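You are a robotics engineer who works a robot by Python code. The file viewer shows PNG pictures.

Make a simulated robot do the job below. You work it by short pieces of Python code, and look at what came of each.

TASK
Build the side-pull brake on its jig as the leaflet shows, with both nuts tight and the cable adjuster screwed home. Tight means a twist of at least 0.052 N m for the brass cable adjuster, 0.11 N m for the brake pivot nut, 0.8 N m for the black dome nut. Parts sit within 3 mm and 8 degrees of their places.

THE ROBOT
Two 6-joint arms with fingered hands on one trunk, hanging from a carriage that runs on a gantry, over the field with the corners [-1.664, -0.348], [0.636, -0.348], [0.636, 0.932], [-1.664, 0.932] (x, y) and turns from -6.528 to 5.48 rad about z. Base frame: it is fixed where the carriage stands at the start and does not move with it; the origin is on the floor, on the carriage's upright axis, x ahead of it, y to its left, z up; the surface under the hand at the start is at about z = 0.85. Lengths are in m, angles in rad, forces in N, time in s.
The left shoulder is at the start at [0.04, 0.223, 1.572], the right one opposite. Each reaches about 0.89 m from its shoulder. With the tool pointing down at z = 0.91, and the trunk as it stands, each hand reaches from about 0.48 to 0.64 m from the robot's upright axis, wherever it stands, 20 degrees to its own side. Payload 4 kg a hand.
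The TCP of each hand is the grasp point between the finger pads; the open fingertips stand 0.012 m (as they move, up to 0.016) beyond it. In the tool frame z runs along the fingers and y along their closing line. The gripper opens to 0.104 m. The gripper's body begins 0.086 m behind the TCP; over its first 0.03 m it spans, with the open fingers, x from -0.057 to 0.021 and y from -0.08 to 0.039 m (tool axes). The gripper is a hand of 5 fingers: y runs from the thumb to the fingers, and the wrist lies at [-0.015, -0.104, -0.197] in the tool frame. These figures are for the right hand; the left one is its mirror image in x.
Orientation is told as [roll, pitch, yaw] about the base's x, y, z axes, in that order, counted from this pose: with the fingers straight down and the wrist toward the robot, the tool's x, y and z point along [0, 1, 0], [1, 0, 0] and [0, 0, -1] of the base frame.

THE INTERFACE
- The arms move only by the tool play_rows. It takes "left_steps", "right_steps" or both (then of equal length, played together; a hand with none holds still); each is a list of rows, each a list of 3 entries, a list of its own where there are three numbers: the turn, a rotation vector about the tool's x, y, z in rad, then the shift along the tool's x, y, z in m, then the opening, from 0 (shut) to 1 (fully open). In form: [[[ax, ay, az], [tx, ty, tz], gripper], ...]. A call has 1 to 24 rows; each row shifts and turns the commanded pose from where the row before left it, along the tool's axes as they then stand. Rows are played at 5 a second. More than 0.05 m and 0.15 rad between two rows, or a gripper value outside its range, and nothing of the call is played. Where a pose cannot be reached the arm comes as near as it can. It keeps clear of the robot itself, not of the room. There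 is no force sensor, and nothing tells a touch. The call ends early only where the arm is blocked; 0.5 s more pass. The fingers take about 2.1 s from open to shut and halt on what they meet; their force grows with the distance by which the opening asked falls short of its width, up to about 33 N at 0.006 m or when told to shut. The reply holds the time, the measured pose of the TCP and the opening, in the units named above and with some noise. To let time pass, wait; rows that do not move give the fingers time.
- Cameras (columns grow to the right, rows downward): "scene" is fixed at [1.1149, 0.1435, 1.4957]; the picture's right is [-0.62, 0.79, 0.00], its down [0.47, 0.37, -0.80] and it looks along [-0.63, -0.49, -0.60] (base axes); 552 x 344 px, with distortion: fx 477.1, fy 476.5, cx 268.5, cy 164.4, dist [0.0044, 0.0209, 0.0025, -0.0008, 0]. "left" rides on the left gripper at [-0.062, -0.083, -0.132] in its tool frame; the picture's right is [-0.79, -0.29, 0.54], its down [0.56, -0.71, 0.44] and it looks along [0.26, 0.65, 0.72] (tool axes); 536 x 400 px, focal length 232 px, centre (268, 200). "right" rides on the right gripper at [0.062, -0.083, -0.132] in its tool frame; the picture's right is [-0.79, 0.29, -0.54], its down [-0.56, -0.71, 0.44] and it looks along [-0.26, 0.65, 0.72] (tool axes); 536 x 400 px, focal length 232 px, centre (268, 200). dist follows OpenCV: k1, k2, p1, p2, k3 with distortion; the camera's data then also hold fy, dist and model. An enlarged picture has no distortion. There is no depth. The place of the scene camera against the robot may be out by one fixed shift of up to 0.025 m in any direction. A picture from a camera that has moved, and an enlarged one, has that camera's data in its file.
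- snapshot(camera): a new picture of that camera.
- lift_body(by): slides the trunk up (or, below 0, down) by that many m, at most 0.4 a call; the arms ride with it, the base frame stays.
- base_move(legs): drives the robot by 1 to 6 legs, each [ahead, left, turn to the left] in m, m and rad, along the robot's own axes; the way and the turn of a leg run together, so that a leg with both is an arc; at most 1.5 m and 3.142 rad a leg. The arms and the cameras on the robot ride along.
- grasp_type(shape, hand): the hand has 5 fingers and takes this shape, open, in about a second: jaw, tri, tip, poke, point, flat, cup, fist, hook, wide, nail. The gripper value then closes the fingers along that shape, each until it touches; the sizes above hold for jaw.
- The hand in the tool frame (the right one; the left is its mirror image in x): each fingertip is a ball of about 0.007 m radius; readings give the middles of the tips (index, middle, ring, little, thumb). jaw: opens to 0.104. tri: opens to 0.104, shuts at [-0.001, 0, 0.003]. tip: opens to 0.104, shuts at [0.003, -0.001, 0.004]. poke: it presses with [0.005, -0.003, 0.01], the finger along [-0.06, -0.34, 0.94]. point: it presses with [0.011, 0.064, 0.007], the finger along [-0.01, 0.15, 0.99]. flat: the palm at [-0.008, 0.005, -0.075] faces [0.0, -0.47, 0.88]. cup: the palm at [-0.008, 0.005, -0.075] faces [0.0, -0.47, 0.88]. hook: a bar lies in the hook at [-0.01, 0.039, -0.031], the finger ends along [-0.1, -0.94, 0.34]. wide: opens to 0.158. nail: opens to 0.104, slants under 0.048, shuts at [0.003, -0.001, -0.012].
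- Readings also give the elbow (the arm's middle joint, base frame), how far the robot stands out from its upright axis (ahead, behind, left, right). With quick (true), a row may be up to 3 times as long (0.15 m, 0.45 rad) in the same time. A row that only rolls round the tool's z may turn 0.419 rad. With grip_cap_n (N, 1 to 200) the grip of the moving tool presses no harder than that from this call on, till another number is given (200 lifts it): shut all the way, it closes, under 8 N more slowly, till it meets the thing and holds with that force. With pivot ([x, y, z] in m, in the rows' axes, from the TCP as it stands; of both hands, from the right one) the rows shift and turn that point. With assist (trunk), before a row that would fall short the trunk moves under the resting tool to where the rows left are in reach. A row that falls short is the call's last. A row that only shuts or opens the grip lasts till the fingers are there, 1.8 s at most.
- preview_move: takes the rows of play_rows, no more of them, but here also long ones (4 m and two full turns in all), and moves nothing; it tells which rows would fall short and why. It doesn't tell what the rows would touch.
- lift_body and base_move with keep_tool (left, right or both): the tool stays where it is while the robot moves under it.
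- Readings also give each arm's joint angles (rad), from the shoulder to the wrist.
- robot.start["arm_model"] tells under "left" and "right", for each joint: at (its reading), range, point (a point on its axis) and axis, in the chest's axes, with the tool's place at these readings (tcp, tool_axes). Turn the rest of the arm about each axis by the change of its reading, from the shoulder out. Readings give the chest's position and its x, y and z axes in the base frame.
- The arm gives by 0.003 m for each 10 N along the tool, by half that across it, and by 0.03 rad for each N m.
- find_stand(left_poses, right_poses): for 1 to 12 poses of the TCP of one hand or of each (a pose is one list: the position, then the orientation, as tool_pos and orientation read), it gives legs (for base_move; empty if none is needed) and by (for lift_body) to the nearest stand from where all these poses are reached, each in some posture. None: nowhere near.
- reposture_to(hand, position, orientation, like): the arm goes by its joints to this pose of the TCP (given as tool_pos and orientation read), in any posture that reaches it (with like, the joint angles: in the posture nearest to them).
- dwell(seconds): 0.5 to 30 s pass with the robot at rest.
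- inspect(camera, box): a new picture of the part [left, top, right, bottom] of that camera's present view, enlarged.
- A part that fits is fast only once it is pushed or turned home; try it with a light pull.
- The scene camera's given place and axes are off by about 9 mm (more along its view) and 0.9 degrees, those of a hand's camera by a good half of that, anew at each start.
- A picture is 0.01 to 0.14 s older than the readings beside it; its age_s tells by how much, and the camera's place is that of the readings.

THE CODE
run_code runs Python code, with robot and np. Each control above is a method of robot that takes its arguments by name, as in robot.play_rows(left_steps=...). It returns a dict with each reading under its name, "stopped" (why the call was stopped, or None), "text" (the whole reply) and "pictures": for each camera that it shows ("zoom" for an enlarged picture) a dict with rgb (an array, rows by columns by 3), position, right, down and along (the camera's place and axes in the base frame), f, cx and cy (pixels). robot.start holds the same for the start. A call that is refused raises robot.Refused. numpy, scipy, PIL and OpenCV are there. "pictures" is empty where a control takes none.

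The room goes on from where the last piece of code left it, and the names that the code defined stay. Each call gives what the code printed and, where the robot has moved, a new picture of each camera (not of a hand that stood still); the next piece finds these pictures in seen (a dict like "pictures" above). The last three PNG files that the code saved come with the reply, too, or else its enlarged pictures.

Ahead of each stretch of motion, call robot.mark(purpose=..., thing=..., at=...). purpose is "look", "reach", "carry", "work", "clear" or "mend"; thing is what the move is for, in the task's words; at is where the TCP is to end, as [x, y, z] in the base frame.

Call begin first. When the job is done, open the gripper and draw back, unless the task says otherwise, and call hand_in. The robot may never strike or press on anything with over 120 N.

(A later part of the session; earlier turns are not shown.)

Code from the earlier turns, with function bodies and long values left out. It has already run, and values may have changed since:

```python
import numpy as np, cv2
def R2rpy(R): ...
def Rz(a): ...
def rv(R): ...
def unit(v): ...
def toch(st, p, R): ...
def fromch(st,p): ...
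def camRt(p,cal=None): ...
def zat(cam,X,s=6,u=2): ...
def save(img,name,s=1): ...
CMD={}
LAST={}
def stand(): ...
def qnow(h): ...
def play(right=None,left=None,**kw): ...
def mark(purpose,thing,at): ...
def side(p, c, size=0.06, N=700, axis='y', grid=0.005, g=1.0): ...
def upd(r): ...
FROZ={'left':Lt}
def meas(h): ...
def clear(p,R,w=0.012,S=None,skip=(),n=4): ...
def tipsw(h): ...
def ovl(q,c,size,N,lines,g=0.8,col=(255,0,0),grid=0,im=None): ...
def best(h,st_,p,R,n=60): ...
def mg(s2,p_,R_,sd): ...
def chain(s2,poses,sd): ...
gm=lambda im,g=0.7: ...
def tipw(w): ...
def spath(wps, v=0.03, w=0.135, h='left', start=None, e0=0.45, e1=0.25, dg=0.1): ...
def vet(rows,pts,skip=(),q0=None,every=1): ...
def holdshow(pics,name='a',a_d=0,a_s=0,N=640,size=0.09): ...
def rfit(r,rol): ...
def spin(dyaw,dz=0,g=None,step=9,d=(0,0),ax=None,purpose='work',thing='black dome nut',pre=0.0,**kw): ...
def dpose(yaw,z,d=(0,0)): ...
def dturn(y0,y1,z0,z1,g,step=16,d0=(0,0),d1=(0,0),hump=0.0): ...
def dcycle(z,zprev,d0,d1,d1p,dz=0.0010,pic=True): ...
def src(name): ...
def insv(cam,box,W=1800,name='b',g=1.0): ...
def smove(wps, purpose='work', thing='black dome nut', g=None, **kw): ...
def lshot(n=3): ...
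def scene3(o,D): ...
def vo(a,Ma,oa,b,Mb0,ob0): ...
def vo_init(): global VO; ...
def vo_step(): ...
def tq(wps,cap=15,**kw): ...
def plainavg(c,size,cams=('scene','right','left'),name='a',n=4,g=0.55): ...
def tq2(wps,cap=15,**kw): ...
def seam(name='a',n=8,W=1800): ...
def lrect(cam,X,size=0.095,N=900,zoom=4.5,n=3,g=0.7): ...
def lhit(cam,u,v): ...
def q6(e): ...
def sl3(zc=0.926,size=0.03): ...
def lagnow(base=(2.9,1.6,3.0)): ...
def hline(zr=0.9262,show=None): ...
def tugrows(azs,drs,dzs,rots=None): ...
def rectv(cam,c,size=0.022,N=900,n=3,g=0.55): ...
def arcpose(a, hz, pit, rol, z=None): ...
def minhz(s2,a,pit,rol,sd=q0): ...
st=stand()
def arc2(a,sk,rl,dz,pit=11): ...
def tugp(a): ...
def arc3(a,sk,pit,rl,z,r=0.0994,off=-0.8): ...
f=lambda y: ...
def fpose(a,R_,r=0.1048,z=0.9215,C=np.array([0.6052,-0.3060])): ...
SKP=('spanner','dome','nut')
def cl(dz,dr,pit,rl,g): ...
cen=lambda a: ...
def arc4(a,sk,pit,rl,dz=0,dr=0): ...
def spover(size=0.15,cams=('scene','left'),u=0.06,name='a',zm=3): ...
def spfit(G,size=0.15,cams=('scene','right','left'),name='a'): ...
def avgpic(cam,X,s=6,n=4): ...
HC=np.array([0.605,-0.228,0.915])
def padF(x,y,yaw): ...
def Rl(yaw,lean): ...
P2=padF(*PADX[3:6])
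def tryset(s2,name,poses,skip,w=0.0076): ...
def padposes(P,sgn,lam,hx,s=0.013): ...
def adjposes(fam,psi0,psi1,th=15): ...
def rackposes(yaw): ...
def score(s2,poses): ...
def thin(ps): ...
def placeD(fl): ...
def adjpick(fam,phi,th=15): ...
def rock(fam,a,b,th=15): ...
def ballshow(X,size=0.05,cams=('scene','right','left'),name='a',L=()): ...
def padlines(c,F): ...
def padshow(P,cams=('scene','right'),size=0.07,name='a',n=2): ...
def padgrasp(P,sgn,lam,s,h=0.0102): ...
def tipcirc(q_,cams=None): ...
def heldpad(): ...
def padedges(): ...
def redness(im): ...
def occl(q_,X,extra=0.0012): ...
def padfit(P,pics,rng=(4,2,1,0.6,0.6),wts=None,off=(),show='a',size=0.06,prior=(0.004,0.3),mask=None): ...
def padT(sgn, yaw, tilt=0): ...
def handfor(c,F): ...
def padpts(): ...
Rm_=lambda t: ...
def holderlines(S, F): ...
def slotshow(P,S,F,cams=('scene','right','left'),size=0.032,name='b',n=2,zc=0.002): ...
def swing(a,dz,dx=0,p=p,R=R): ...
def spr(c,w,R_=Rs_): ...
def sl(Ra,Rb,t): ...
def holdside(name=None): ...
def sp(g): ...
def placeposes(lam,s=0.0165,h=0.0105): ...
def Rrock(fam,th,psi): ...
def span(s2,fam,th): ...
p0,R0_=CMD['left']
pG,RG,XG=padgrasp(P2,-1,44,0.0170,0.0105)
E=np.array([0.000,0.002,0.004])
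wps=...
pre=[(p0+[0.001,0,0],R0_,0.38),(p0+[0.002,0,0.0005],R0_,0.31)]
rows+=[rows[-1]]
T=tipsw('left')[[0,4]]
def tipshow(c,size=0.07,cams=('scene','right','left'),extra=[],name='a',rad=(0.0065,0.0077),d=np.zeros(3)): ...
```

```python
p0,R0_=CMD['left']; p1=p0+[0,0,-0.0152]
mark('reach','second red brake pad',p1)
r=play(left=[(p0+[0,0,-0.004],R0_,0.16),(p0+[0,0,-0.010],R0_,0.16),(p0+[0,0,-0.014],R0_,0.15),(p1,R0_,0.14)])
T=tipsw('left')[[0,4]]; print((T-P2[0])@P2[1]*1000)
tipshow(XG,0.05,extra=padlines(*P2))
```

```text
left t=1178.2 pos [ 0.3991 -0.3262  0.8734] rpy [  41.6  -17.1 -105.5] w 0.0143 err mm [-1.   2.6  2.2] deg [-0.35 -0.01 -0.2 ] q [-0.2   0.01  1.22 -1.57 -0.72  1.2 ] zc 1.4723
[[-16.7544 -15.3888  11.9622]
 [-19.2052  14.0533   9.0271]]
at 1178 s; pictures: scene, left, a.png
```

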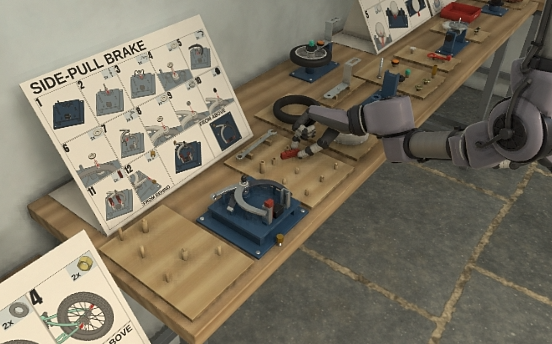

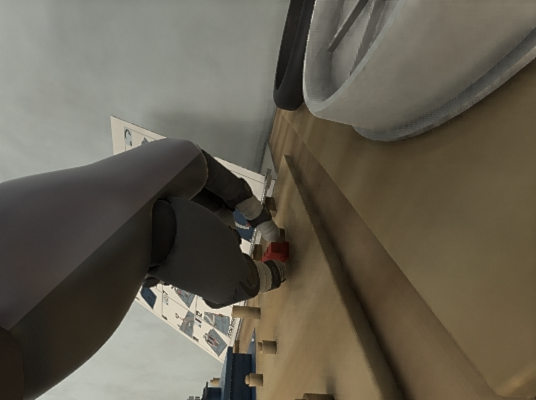

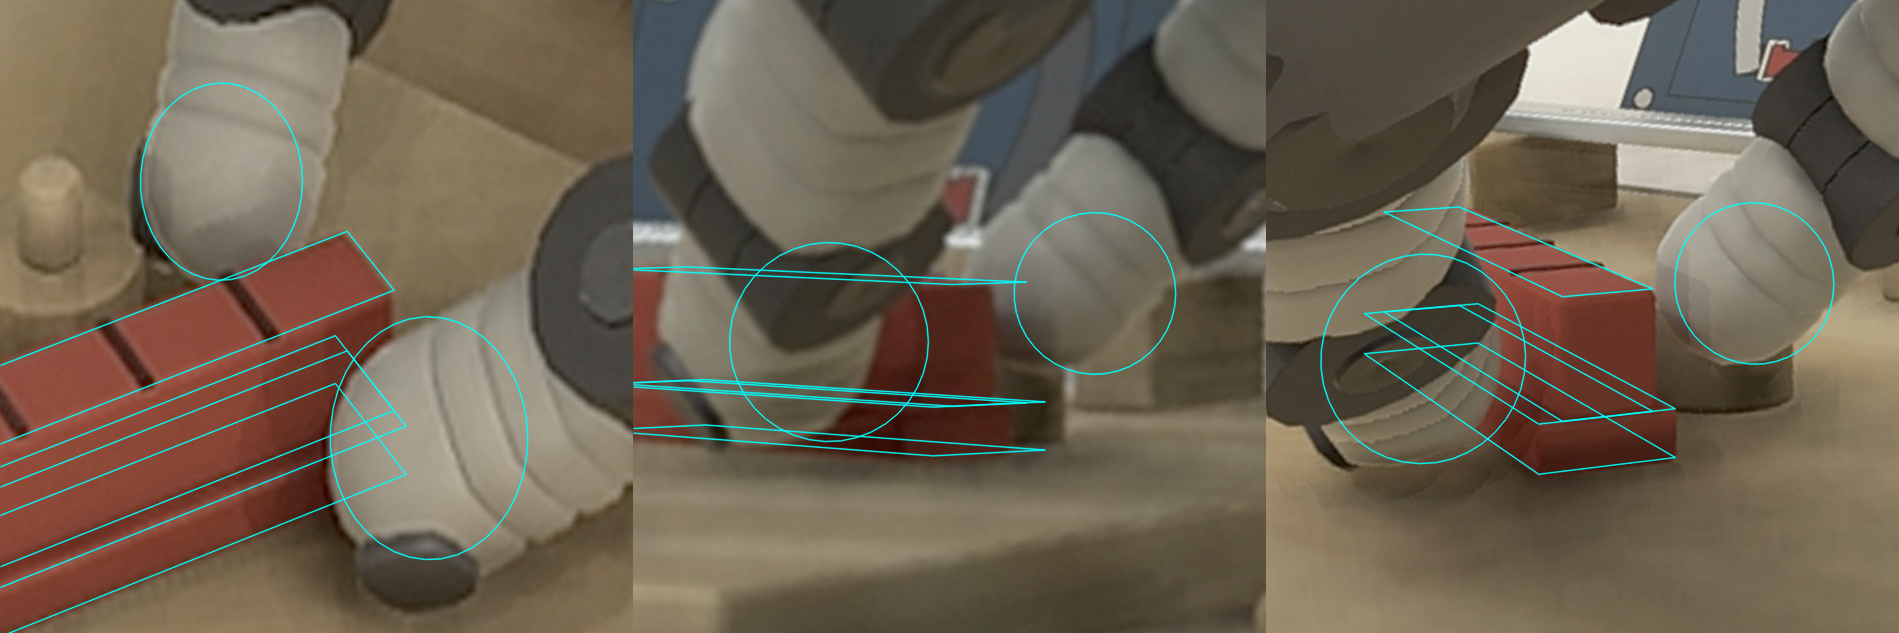

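```python
p0,R0_=CMD['left']; p1=p0+P2[1]@[0.0015,0.0003,-0.0004]
play(left=[(p1,R0_,0.11),(p1,R0_,0.0)],grip_cap_n=10)
pm,Rm=meas('left'); T=tipsw('left')[[0,4]]; print(LAST['left_width'],(T-P2[0])@P2[1]*1000)
PH=(Rm.T@(P2[0]-pm),Rm.T@P2[1])
tipshow(XG,0.05,extra=padlines(*P2))
```

```text
left t=1179.1 pos [ 0.4018 -0.3267  0.8734] rpy [  41.5  -17.  -105.4] w 0.0111 err mm [0.2 2.5 2.5] deg [-0.24  0.01 -0.12] q [-0.2   0.01  1.22 -1.56 -0.72  1.2 ] zc 1.4722
0.0111 [[-15.4619  -9.3688  12.3108]
 [-15.0517  10.8392  10.7501]]
at 1179 s; pictures: scene, left, a.png
```

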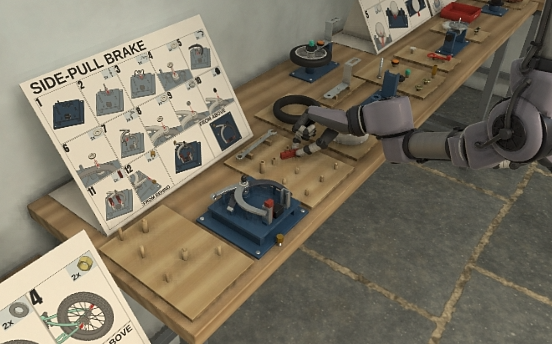

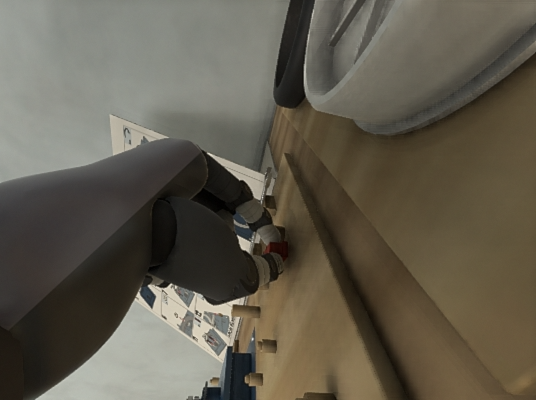

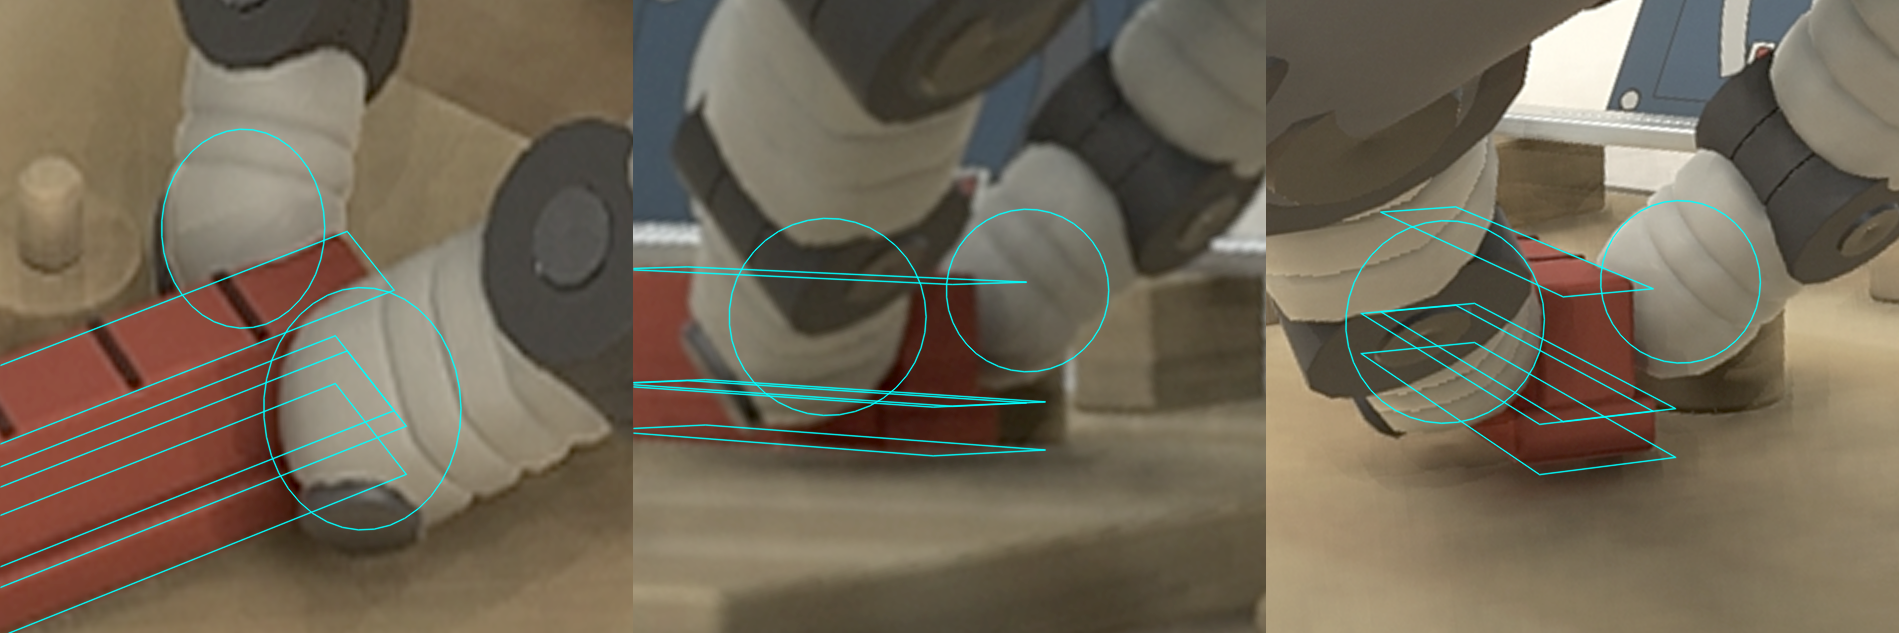

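```python
p1,R0_=CMD['left']
mark('carry','second red brake pad',p1+[0,0,0.03]); play(left=[(p1+[0,0,z],R0_,0.0) for z in (0.003,0.010,0.020,0.028)])
P0_=heldpad(); cm=P0_[0]; pics=[zat('scene',cm,6,1),zat('right',cm,6,1),zat('left',cm,3,1)]
Pn=padfit(P0_,pics,off=(1,2),size=0.07); print(LAST['left_width'],Pn[0],Pn[1].round(3))
T=tipsw('left')[[0,4]]; print((T-Pn[0])@Pn[1]*1000)
```

```text
left t=1180.4 pos [ 0.4015 -0.3256  0.9015] rpy [  41.5  -17.  -105.5] w 0.0098 err mm [-0.   3.6  2.7] deg [-0.23  0.01 -0.18] q [-0.24 -0.    1.34 -1.47 -0.72  1.06] zc 1.4722
fit d [-6.52 -5.4  -6.93] rot [ 1.9  2.  -1.9] off [-10.6 -10.   -8.2   9.7] [(15, 0.07), (32, 0.11), (21, 0.11)]
0.0098 [ 0.4077 -0.3394  0.879 ] [[ 0.873  0.487  0.035]
 [-0.486  0.873 -0.034]
 [-0.047  0.013  0.999]]
[[-12.6798  -1.821   18.6872]
 [-12.8667  18.3674  16.8524]]
at 1180 s; pictures: scene, left, a.png
```

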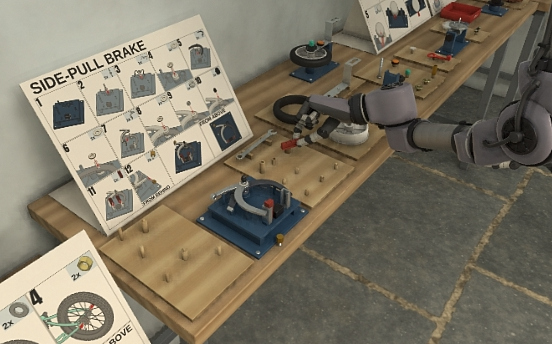

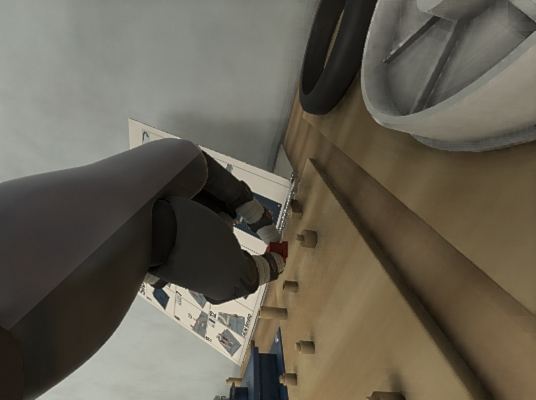

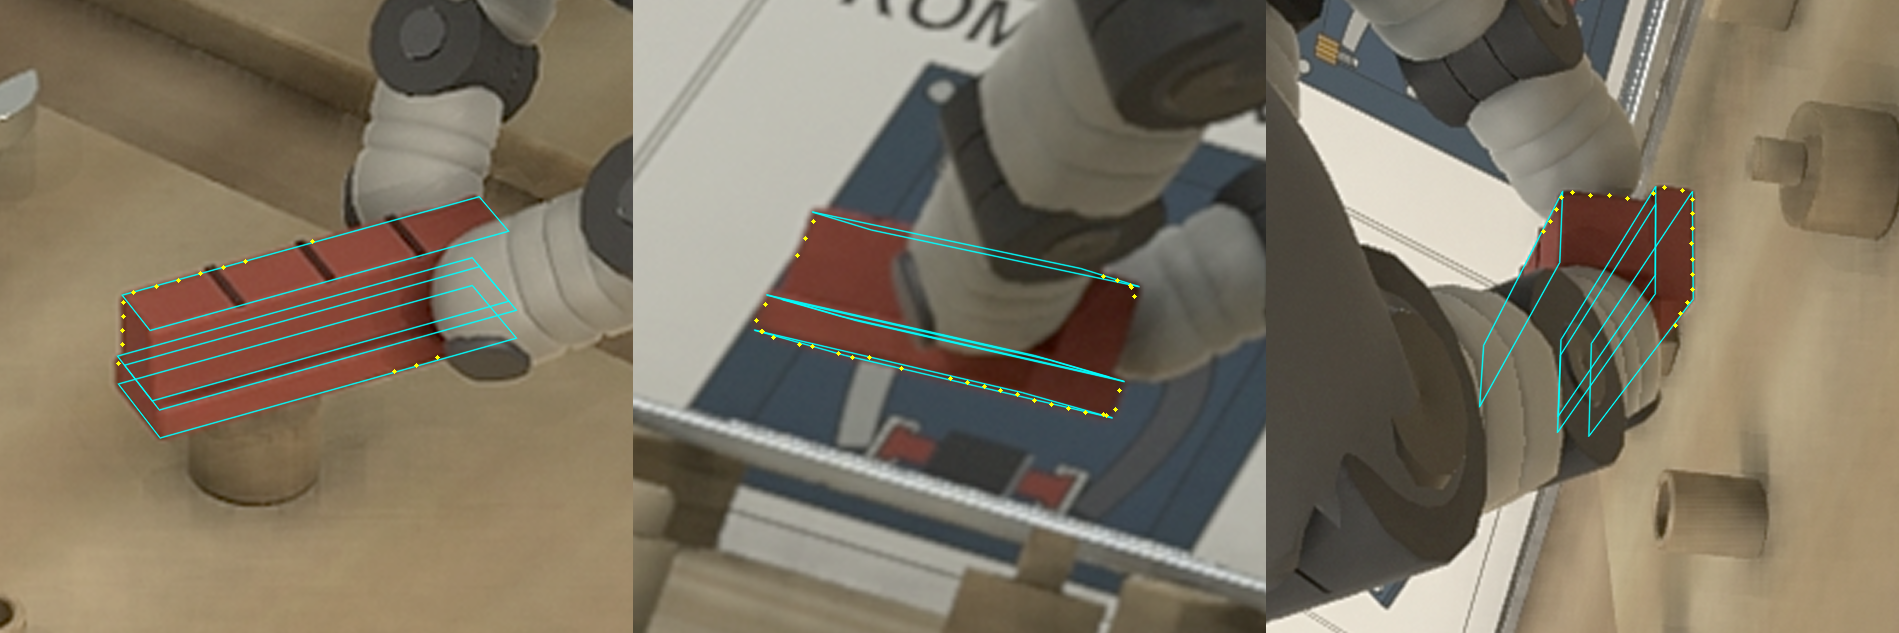

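```python
pics=[zat('scene',cm,6,1),zat('right',cm,6,1),zat('left',cm,3,1)]
Pn=padfit(heldpad(),pics,off=(1,),size=0.07,show=None); pm,Rm=meas('left'); PH=(Rm.T@(Pn[0]-pm),Rm.T@Pn[1])
T=tipsw('left')[[0,4]]; print((T-Pn[0])@Pn[1]*1000)
SD=np.array([0.57705,-0.2279,0.921]); FD=padT(-1,0.2)
DX=0.184; st2=(st[0]+DX,st[1],st[2],st[3])
pT,RT=handfor(SD+[0,0,0.02185+0.030],FD); print(pT,np.degrees(R2rpy(RT)))
for dz in (0.03,0.003,-0.02): print(dz,[(x[0],x[1].round(2).tolist()) for x in best('left',st2,*handfor(SD+[0,0,0.02185+dz],FD),n=6)[:2]],clear(*handfor(SD+[0,0,0.02185+dz],FD),S=tipw(0.0076),skip=SKP,n=2))
p,R=CMD['left']; E=np.array([0.0,0.002,0.003]); pA=pT-E-[DX,0,0]
rows=spath([(p+(pA-p)*0.3+[0,0,0.02],sl(R,RT,0.25),0.0),(p+(pA-p)*0.7+[0,0,0.015],sl(R,RT,0.68),0.0),(pA,RT,0.0)],v=0.028,w=0.125)
q_=vet([(a+E,b,c) for a,b,c in rows],lambda g:padpts(),skip=SKP+('pad2',),every=2)
print([clear(pA+E+[x,0,0],RT,S=padpts(),skip=SKP+('pad2',),n=1)[0][:2] for x in np.linspace(0,DX+0.01,9)])
m,q=chain(st,[(r_[0],r_[1]) for r_ in rows],qnow('left')); print(np.round(m,2))
q=qnow('left')
for r_ in rows: a,q=mg(st,r_[0],r_[1],q); print(q.round(2))
```

```text
fit d [ 1.23  0.21 -0.4 ] rot [ 1.4  1.9 -1.8] off [-2.7 -0.4] [(26, 0.08), (33, 0.15), (24, 0.13)]
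[[-16.3906 -10.5953  12.1079]
 [-16.554    9.6055  10.4133]]
[ 0.5923 -0.2273  0.9897] [-42.143   12.2173 -71.5078]
0.03 [(0.38, [-0.77, 0.52, 2.12, 0.11, -0.54, 1.55])] [(50.6, 'pad1', 51), (55.9, 'holderL', 51)]
0.003 [(0.43, [-0.72, 0.45, 2.04, 0.16, -0.51, 1.44])] [(25.4, 'pad1', 42), (31.6, 'holderL', 42)]
-0.02 [(0.46, [-0.69, 0.41, 1.97, 0.2, -0.47, 1.36]), (0.09, [-0.68, 0.84, 1.85, -2.77, 0.33, -1.52])] [(5.1, 'pad1', 42), (9.2, 'holderL', 42)]
15 rows, step [0.017 0.123] min margin 0.14 q end [-0.77  0.52  2.12  0.11 -0.54  1.55]
  clear [(19.6, 'discpeg'), (46.5, 'discpeg'), (59.4, 'peg5'), (67.4, 'peg5'), (74.7, 'peg3'), (74.0, 'peg3'), (77.0, 'peg3'), (79.0, 'peg3')]
[(79.0, 'peg3'), (80.8, 'peg2'), (70.0, 'holderR'), (57.2, 'holderR'), (51.7, 'holderR'), (48.4, 'pad1'), (40.3, 'holderR'), (30.3, 'holderR'), (31.1, 'holderR')]
[0.16 0.15 0.15 0.15 0.17 0.21 0.25 0.31 0.38 0.41 0.39 0.39 0.39 0.4  0.39]
[-0.24 -0.01  1.39 -1.39 -0.72  1.01]
[-0.28 -0.02  1.51 -1.22 -0.73  0.91]
[-0.32 -0.03  1.64 -1.04 -0.75  0.82]
[-0.35 -0.02  1.75 -0.87 -0.79  0.76]
[-0.38 -0.    1.84 -0.72 -0.83  0.75]
[-0.41  0.03  1.92 -0.58 -0.87  0.76]
[-0.44  0.08  1.98 -0.45 -0.89  0.81]
[-0.48  0.14  2.03 -0.33 -0.91  0.89]
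[-0.52  0.2   2.08 -0.22 -0.9   0.99]
[-0.57  0.28  2.1  -0.12 -0.86  1.1 ]
[-0.62  0.35  2.12 -0.04 -0.8   1.23]
[-0.67  0.42  2.13  0.03 -0.71  1.35]
[-0.72  0.48  2.12  0.08 -0.63  1.45]
[-0.75  0.5   2.11  0.11 -0.57  1.51]
[-0.76  0.51  2.11  0.12 -0.54  1.54]
at 1180 s; pictures: 6656_zoom.png, 6658_zoom.png, 6660_zoom.png
```

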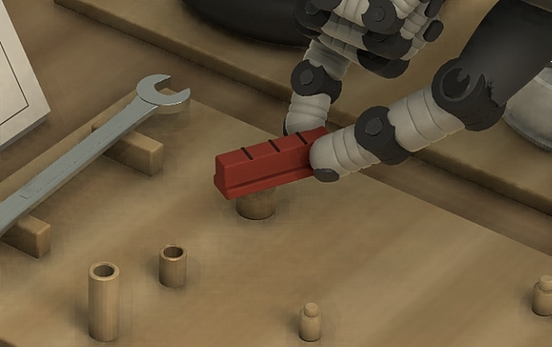

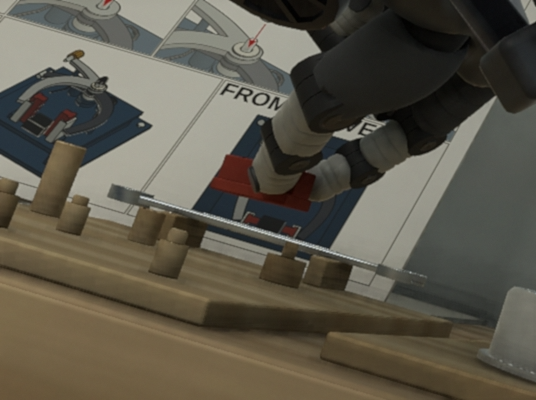

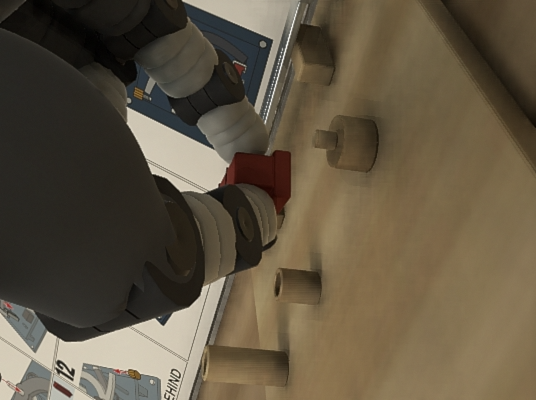

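```python
print(src('fixpose')); print(src('fixby')); print(src('stand'))
REF0=avgpic('right',np.r_[0.60,-0.228,0.90],4,3); RM0=meas('right')
mark('carry','second red brake pad',pT)
play(left=rows)
h=st[2]; s_old=st
r=upd(robot.base_move(legs=[[float(DX*np.cos(h)),float(-DX*np.sin(h)),0.0]],keep_tool='right'))
st=stand(); pc,Rc=toch(s_old,*CMD['left']); CMD['left']=(fromch(st,pc),Rz(st[2])@Rc)
print(st,np.degrees(st[2])); print(CMD['left'][0],meas('left')[0],qnow('left').round(2),LAST['left_width']); print(meas('right')[0]-RM0[0],np.degrees(rv(meas('right')[1]@RM0[1].T)),qnow('right').round(2))
REF1=avgpic('right',np.r_[0.60,-0.228,0.90],4,3)
save(np.hstack([side(x,[0.60,-0.228,0.90],0.12,950,'v',g=0.6) for x in (REF0,REF1)]),'a')
```

```text
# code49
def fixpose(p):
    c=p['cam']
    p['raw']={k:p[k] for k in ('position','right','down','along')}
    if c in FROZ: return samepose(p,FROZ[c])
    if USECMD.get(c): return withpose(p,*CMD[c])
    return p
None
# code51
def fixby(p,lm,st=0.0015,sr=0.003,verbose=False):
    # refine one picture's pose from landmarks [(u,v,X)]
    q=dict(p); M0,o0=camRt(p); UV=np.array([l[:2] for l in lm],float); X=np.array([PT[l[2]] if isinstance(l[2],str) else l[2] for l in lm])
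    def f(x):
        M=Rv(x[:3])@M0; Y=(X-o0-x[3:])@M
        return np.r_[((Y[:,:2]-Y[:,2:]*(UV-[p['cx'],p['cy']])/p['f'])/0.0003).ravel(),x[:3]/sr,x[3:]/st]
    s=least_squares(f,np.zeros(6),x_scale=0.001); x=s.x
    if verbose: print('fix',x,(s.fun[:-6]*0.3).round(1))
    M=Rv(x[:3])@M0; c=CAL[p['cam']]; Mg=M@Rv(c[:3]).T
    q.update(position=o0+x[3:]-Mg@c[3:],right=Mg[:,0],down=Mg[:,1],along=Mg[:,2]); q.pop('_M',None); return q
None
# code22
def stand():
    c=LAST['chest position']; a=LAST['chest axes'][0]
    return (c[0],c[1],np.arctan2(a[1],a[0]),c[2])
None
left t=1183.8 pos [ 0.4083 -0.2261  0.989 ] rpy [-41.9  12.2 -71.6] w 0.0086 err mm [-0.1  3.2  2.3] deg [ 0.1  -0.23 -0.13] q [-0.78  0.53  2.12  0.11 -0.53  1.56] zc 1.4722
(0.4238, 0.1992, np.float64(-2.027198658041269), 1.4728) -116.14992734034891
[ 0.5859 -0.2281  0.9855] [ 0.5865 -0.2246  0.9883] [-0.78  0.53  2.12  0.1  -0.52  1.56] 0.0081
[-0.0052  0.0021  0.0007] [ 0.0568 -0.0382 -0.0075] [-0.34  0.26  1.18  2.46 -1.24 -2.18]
at 1188 s; pictures: scene, right, left, a.png
```

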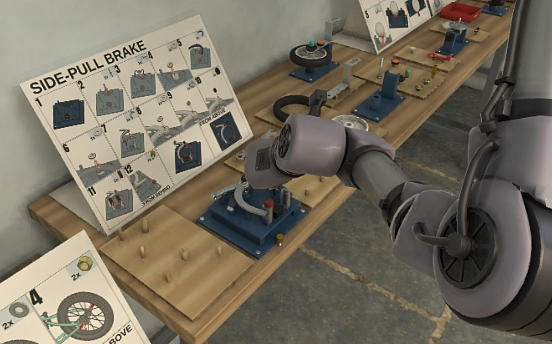

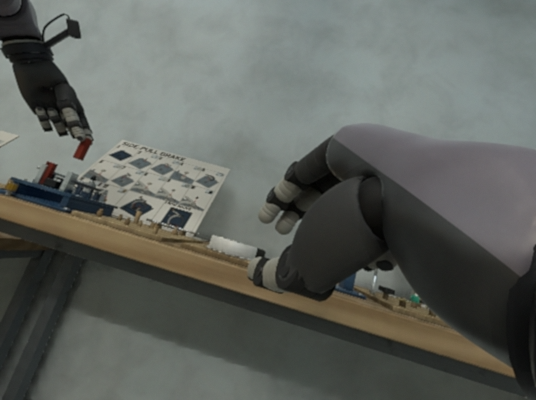

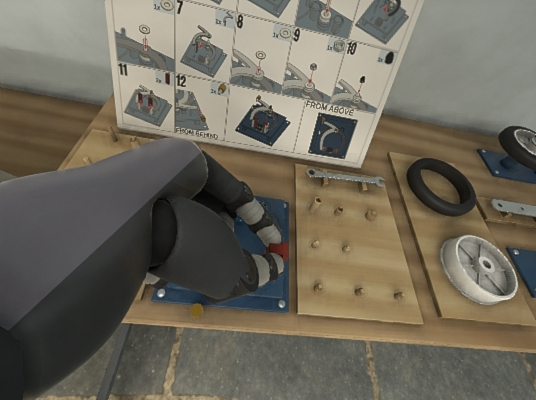

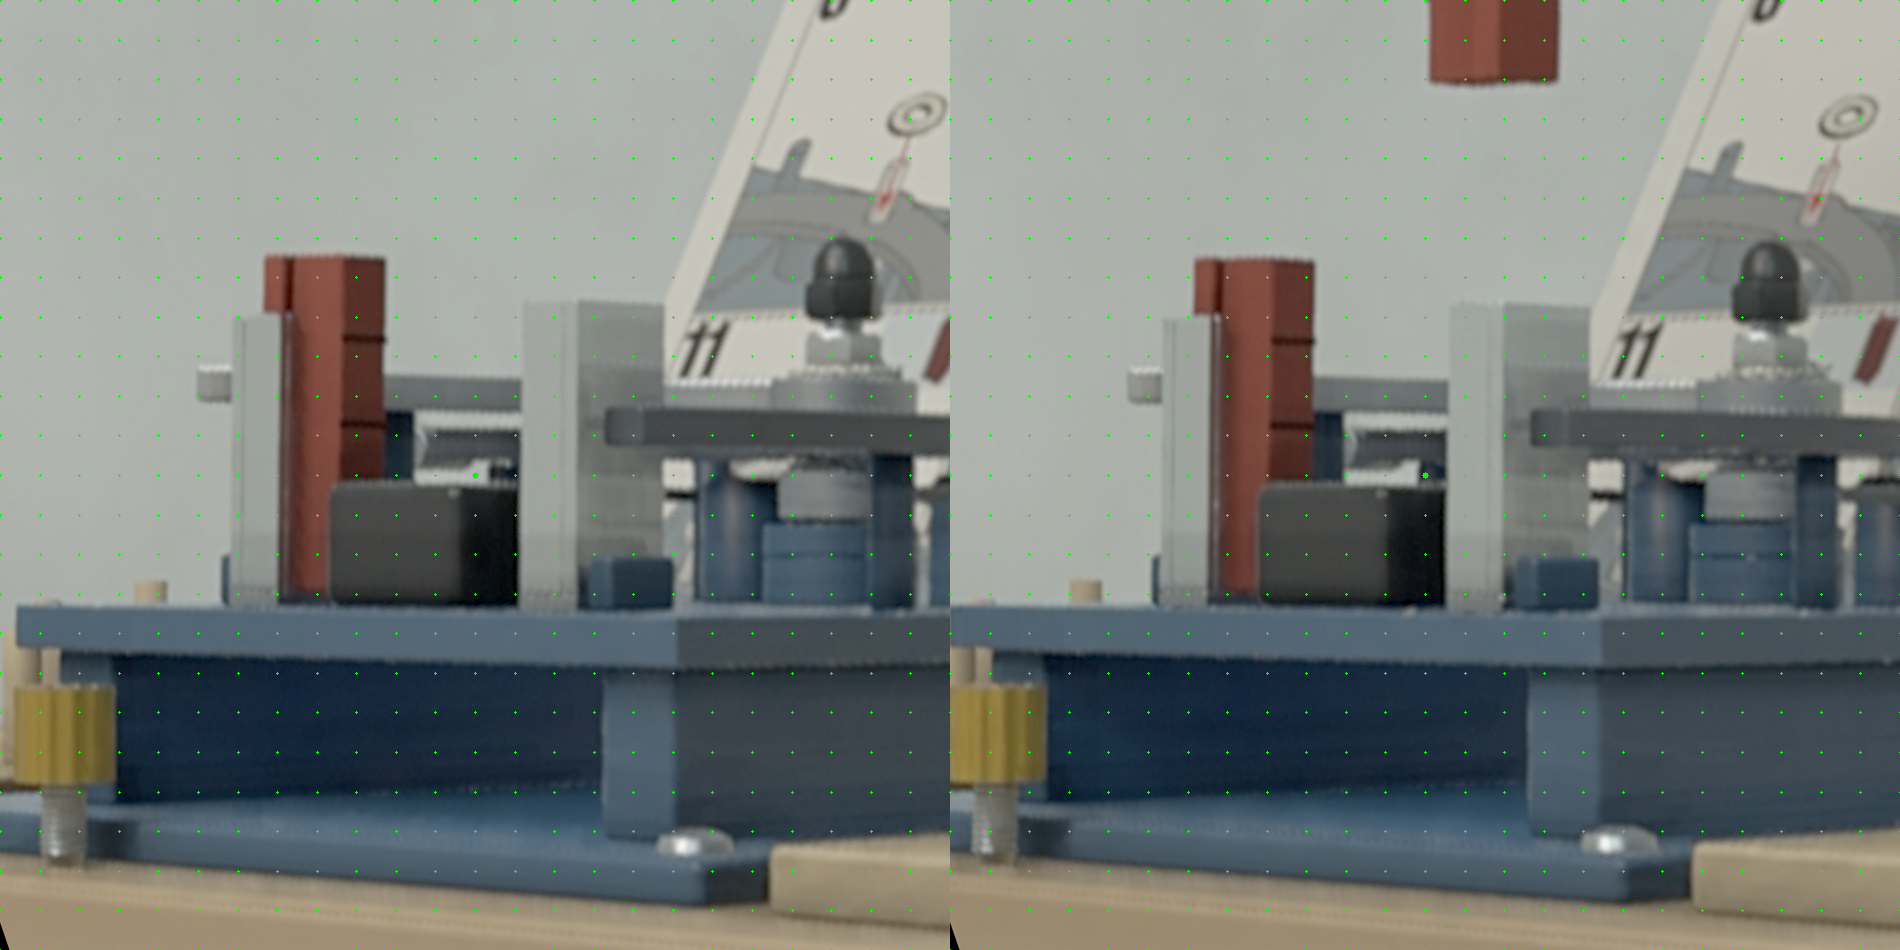

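```python
print(src('samepose')); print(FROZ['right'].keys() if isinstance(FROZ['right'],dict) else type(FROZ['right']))
F0=dict(FROZ['right']); F1=dict(F0); F1.pop('_M',None); F1['position']=np.array(F0['position'])+[-0.0052,0.0021,0.0007]; FROZ['right']=F1
def regshift(A,B,c,size=0.05,N=600):
    a,b=[cv2.cvtColor(side(x,c,size,N,'y',grid=0,g=0.6),cv2.COLOR_RGB2GRAY).astype(np.float32) for x in (A,B)]
    W=np.eye(2,3,dtype=np.float32); cc,W=cv2.findTransformECC(a,b,W,cv2.MOTION_EUCLIDEAN,(3,200,1e-6),None,5)
    d=(W@[N/2,N/2,1]-N/2)*size/N; return round(cc,3),(d*1000).round(2),round(float(np.degrees(np.arctan2(W[1,0],W[0,0]))),2)
REF1=avgpic('right',np.r_[0.60,-0.228,0.90],4,3)
for c in ([0.58,-0.225,0.895],[0.63,-0.225,0.90]): print(regshift(REF0,REF1,np.array(c)))
```

```text
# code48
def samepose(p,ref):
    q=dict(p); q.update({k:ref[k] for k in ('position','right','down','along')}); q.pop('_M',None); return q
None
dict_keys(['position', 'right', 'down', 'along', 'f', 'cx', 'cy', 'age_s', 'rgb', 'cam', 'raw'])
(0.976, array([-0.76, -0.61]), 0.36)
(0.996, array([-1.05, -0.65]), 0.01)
at 1188 s; pictures: 6700_zoom.png, 6702_zoom.png, 6704_zoom.png
```

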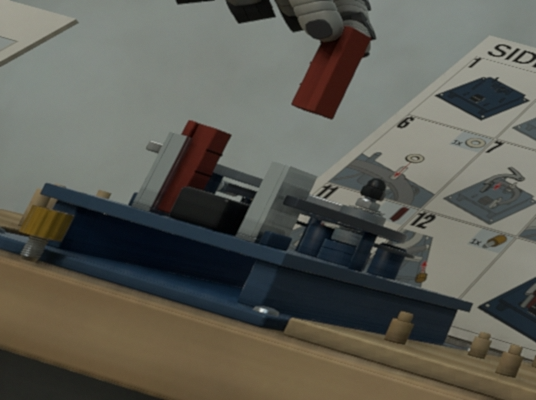

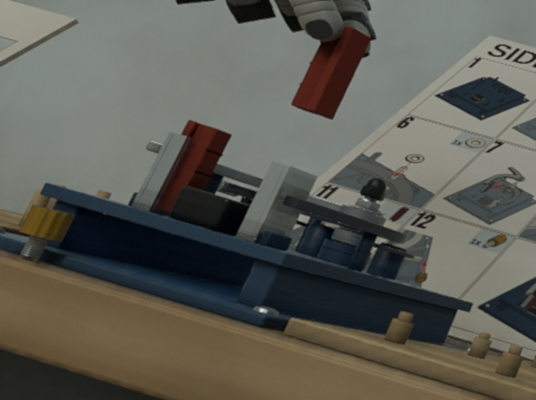

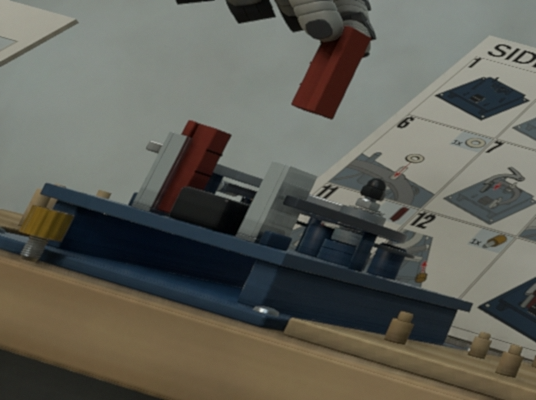

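```python
F1=dict(FROZ['right']); F1.pop('_M',None); F1['position']=np.array(F1['position'])+[-0.0009,0,-0.00063]; FROZ['right']=F1
REF1=avgpic('right',np.r_[0.60,-0.228,0.90],4,2); print(regshift(REF0,REF1,np.array([0.60,-0.225,0.90])))
cm=heldpad()[0]; pics=[zat('scene',cm,6,1),zat('right',cm,6,1),zat('left',cm,3,1)]
Pn=padfit(heldpad(),pics,off=(),size=0.07); pm,Rm=meas('left'); print(Pn[0],np.degrees(rv(Pn[1]@FD.T)))
T=tipsw('left')[[0,4]]; print((T-Pn[0])@Pn[1]*1000)
slotshow(None,SD,FD,cams=('scene','right'),n=2)
```

```text
(0.994, array([-0.09, -0.04]), 0.02)
fit d [ 1.91  1.38 -0.49] rot [ 0.6 -2.8  2.4] off [] [(10, 0.06), (17, 0.16), (21, 0.07)]
[ 0.5732 -0.2241  0.9707] [ 0.3541 -2.6888  2.1186]
[[-17.7665 -10.2645   9.9023]
 [-16.3611   8.4593   9.2503]]
at 1188 s; pictures: a.png, b.png
```

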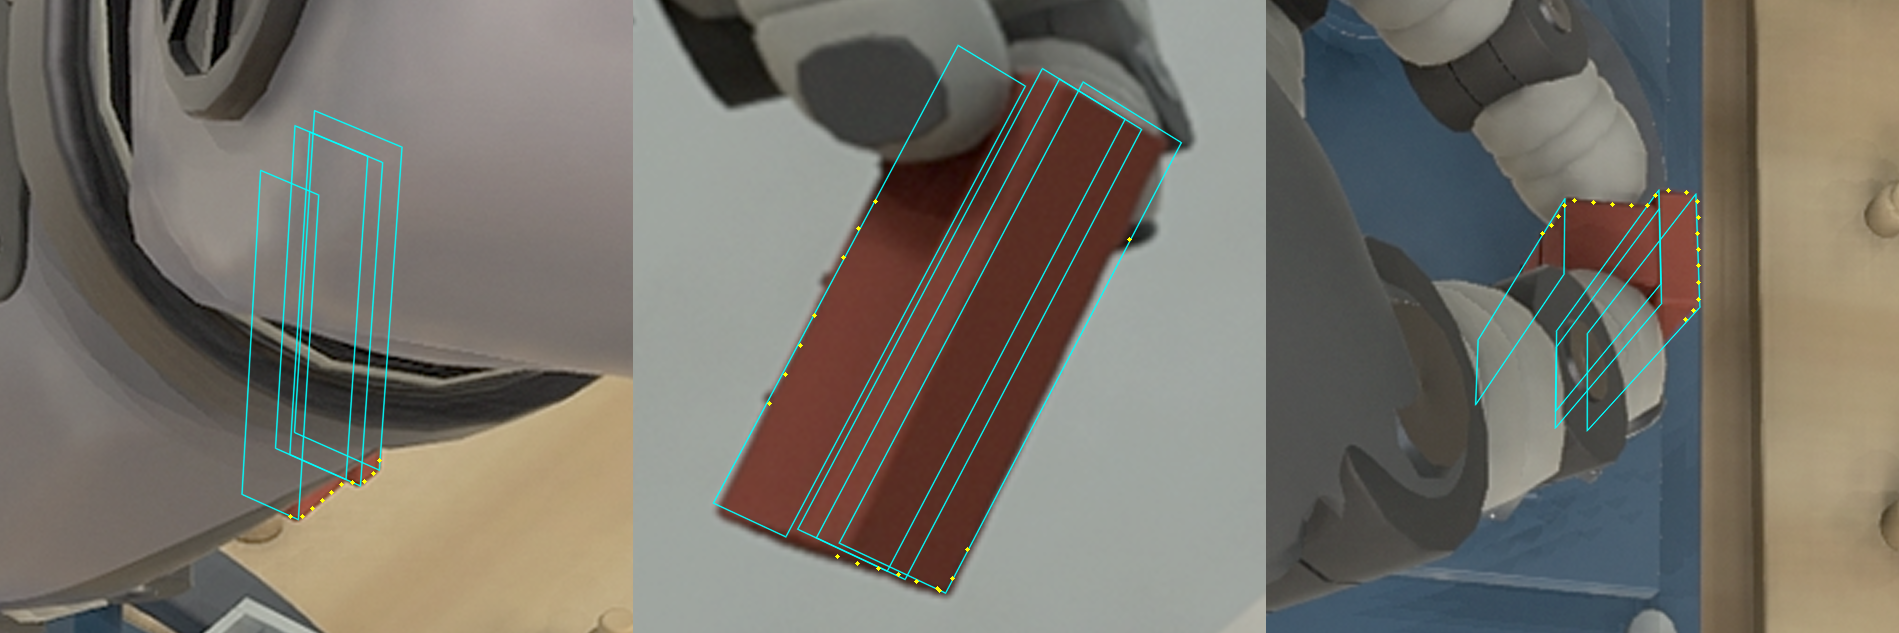

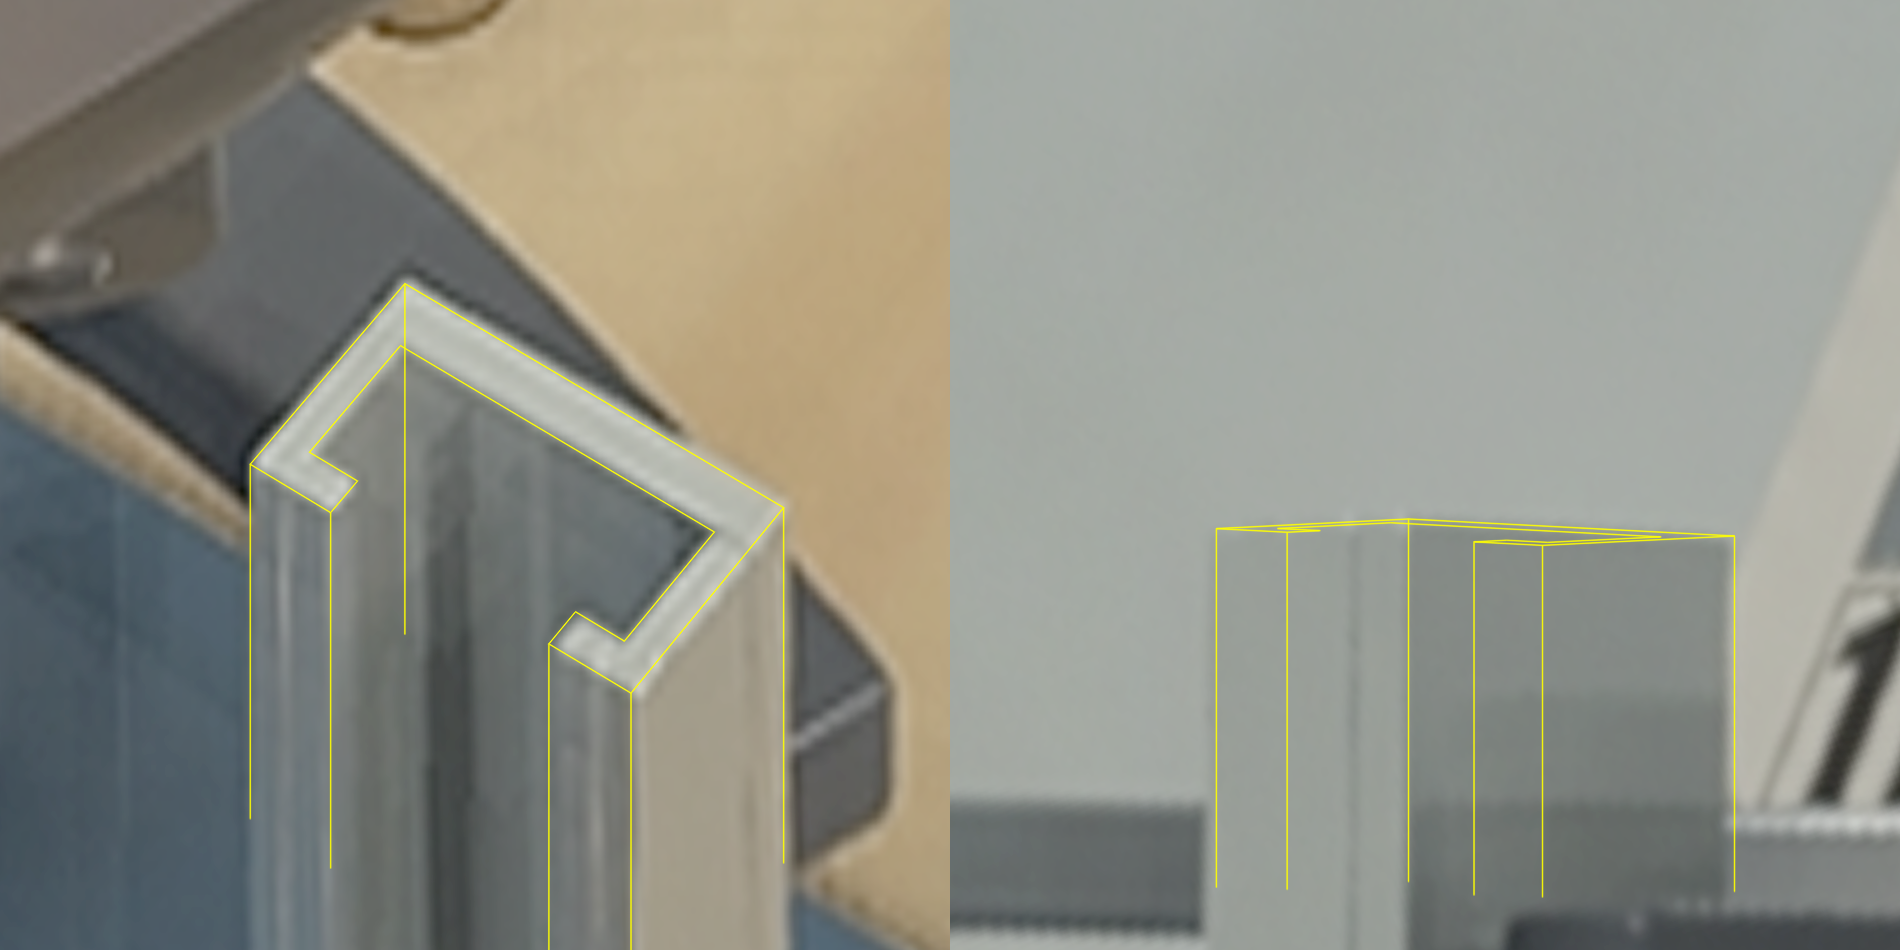

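```python
pics=[avgpic('scene',Pn[0]-[0,0,0.015],6,2),avgpic('right',cm,6,2),zat('left',cm,3,1)]
Pn=padfit(Pn,pics,off=(2,),size=0.07,rng=(1.5,1,0.6,0.6),show=None); pm,Rm=meas('left'); print(Pn[0],np.degrees(rv(Pn[1]@FD.T)),'low end',(Pn[0]+Pn[1][:,0]*0.02185-SD)*1000)
PH=(Rm.T@(Pn[0]-pm),Rm.T@Pn[1]); E=pm-CMD['left'][0]; print(E)
pT,RT=handfor(SD+[0,0,0.02185+0.0045],FD); Rerr=Rm@CMD['left'][1].T; RTc=Rerr.T@RT
rows=spath([(pT-E+[0,0,0.006],RTc,0.0),(pT-E,RTc,0.0)],v=0.007,w=0.04); rows+=[rows[-1]]; vet([(a+E,b,c) for a,b,c in rows],lambda g:padpts(),skip=SKP+('pad2',))
mark('carry','second red brake pad',pT); play(left=rows)
cm=heldpad()[0]; pics=[zat('scene',cm,6,1),zat('right',cm,6,1),zat('left',cm,3,1)]
slotshow(heldpad(),SD,FD,n=2,size=0.04)
```

```text
fit d [ 0.77 -0.03 -0.16] rot [-0.2  2.  -0.7] off [1.7 0.1] [(10, 0.04), (28, 0.06), (19, 0.05)]
[ 0.5739 -0.224   0.9707] [ 0.1832 -0.7365  1.4171] low end [-2.8504  3.9543 27.8607]
[0.0006 0.0035 0.0028]
7 rows, step [0.006 0.01 ] min margin 0.38 q end [-0.74  0.5   2.04  0.2  -0.47  1.44]
  clear [(25.3, 'holderR'), (20.5, 'holderR'), (14.5, 'holderR'), (9.3, 'holderR'), (5.9, 'holderR'), (4.3, 'holderR'), (4.3, 'holderR')]
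left t=1189.4 pos [ 0.5907 -0.228   0.9637] rpy [-42.9  12.  -73.1] w 0.0081 err mm [1.4 4.2 1.8] deg [-0.29 -0.11 -0.04] q [-0.74  0.5   2.03  0.19 -0.46  1.44] zc 1.4728
at 1189 s; pictures: scene, left, b.png
```

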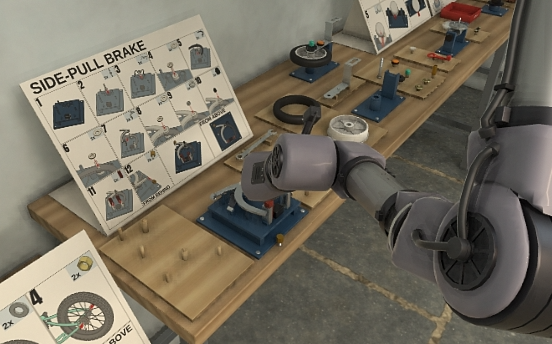

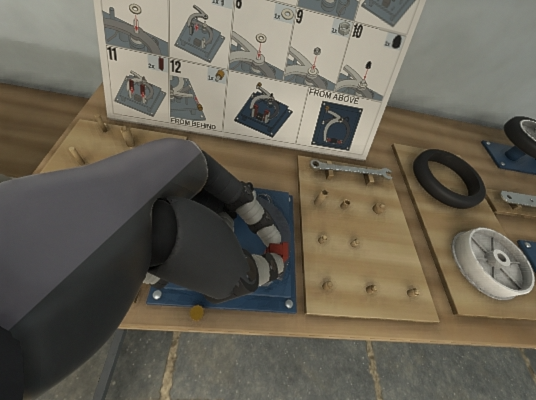

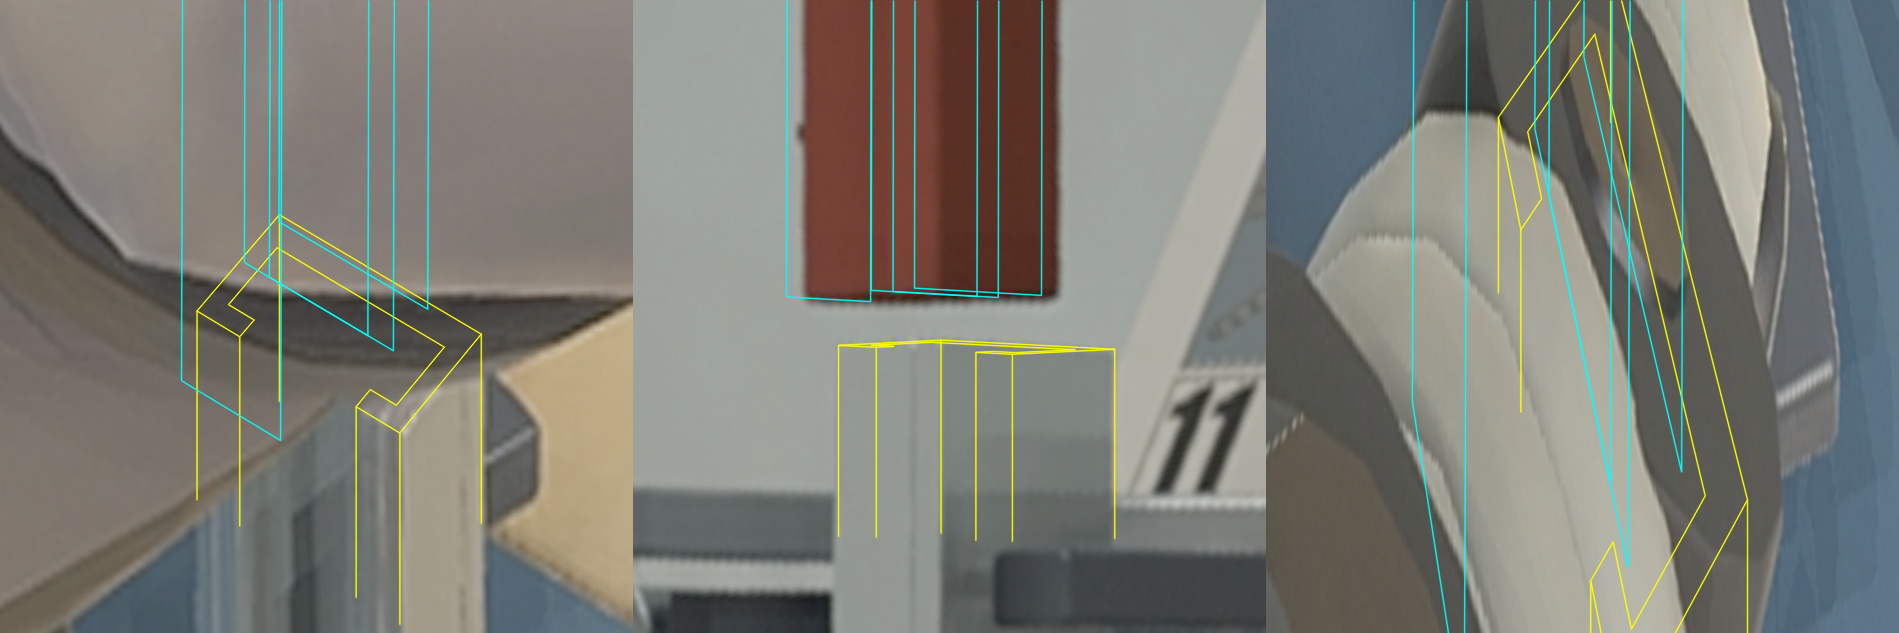

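```python
def padside(name=None,P=None,size=0.07,c=np.r_[0.582,-0.228,0.935]):
    q_=avgpic('right',c,6,2); im=ovl(q_,c,size,950,holderlines(SD,FD),g=0.65,col=(255,255,0))
    if P is not None: im=ovl(q_,c,size,950,padlines(*P),col=(0,255,255),im=im)
    return im
A0=padside(); L0=zat('left',heldpad()[0]+[0,0,0.02],4,1)
p,R=CMD['left']; rows=[(p+[0,0,-dz],R,0.0) for dz in (0.0015,0.0035,0.005,0.0065,0.0065)]
mark('work','second red brake pad, into the dark holder',rows[-1][0]); play(left=rows)
A1=padside(); save(np.hstack([A0,A1]),'a'); L1=zat('left',heldpad()[0]+[0,0,0.02],4,1); save(np.hstack([gm(L0['rgb'],0.7),gm(L1['rgb'],0.7)]),'b',1.6)
```

```text
left t=1190.5 pos [ 0.5911 -0.2292  0.9588] rpy [-42.9  12.  -73. ] w 0.008 err mm [1.8 3.1 3.3] deg [-0.23 -0.1   0.06] q [-0.73  0.49  2.01  0.21 -0.46  1.42] zc 1.4728
at 1191 s; pictures: scene, left, a.png, b.png
```

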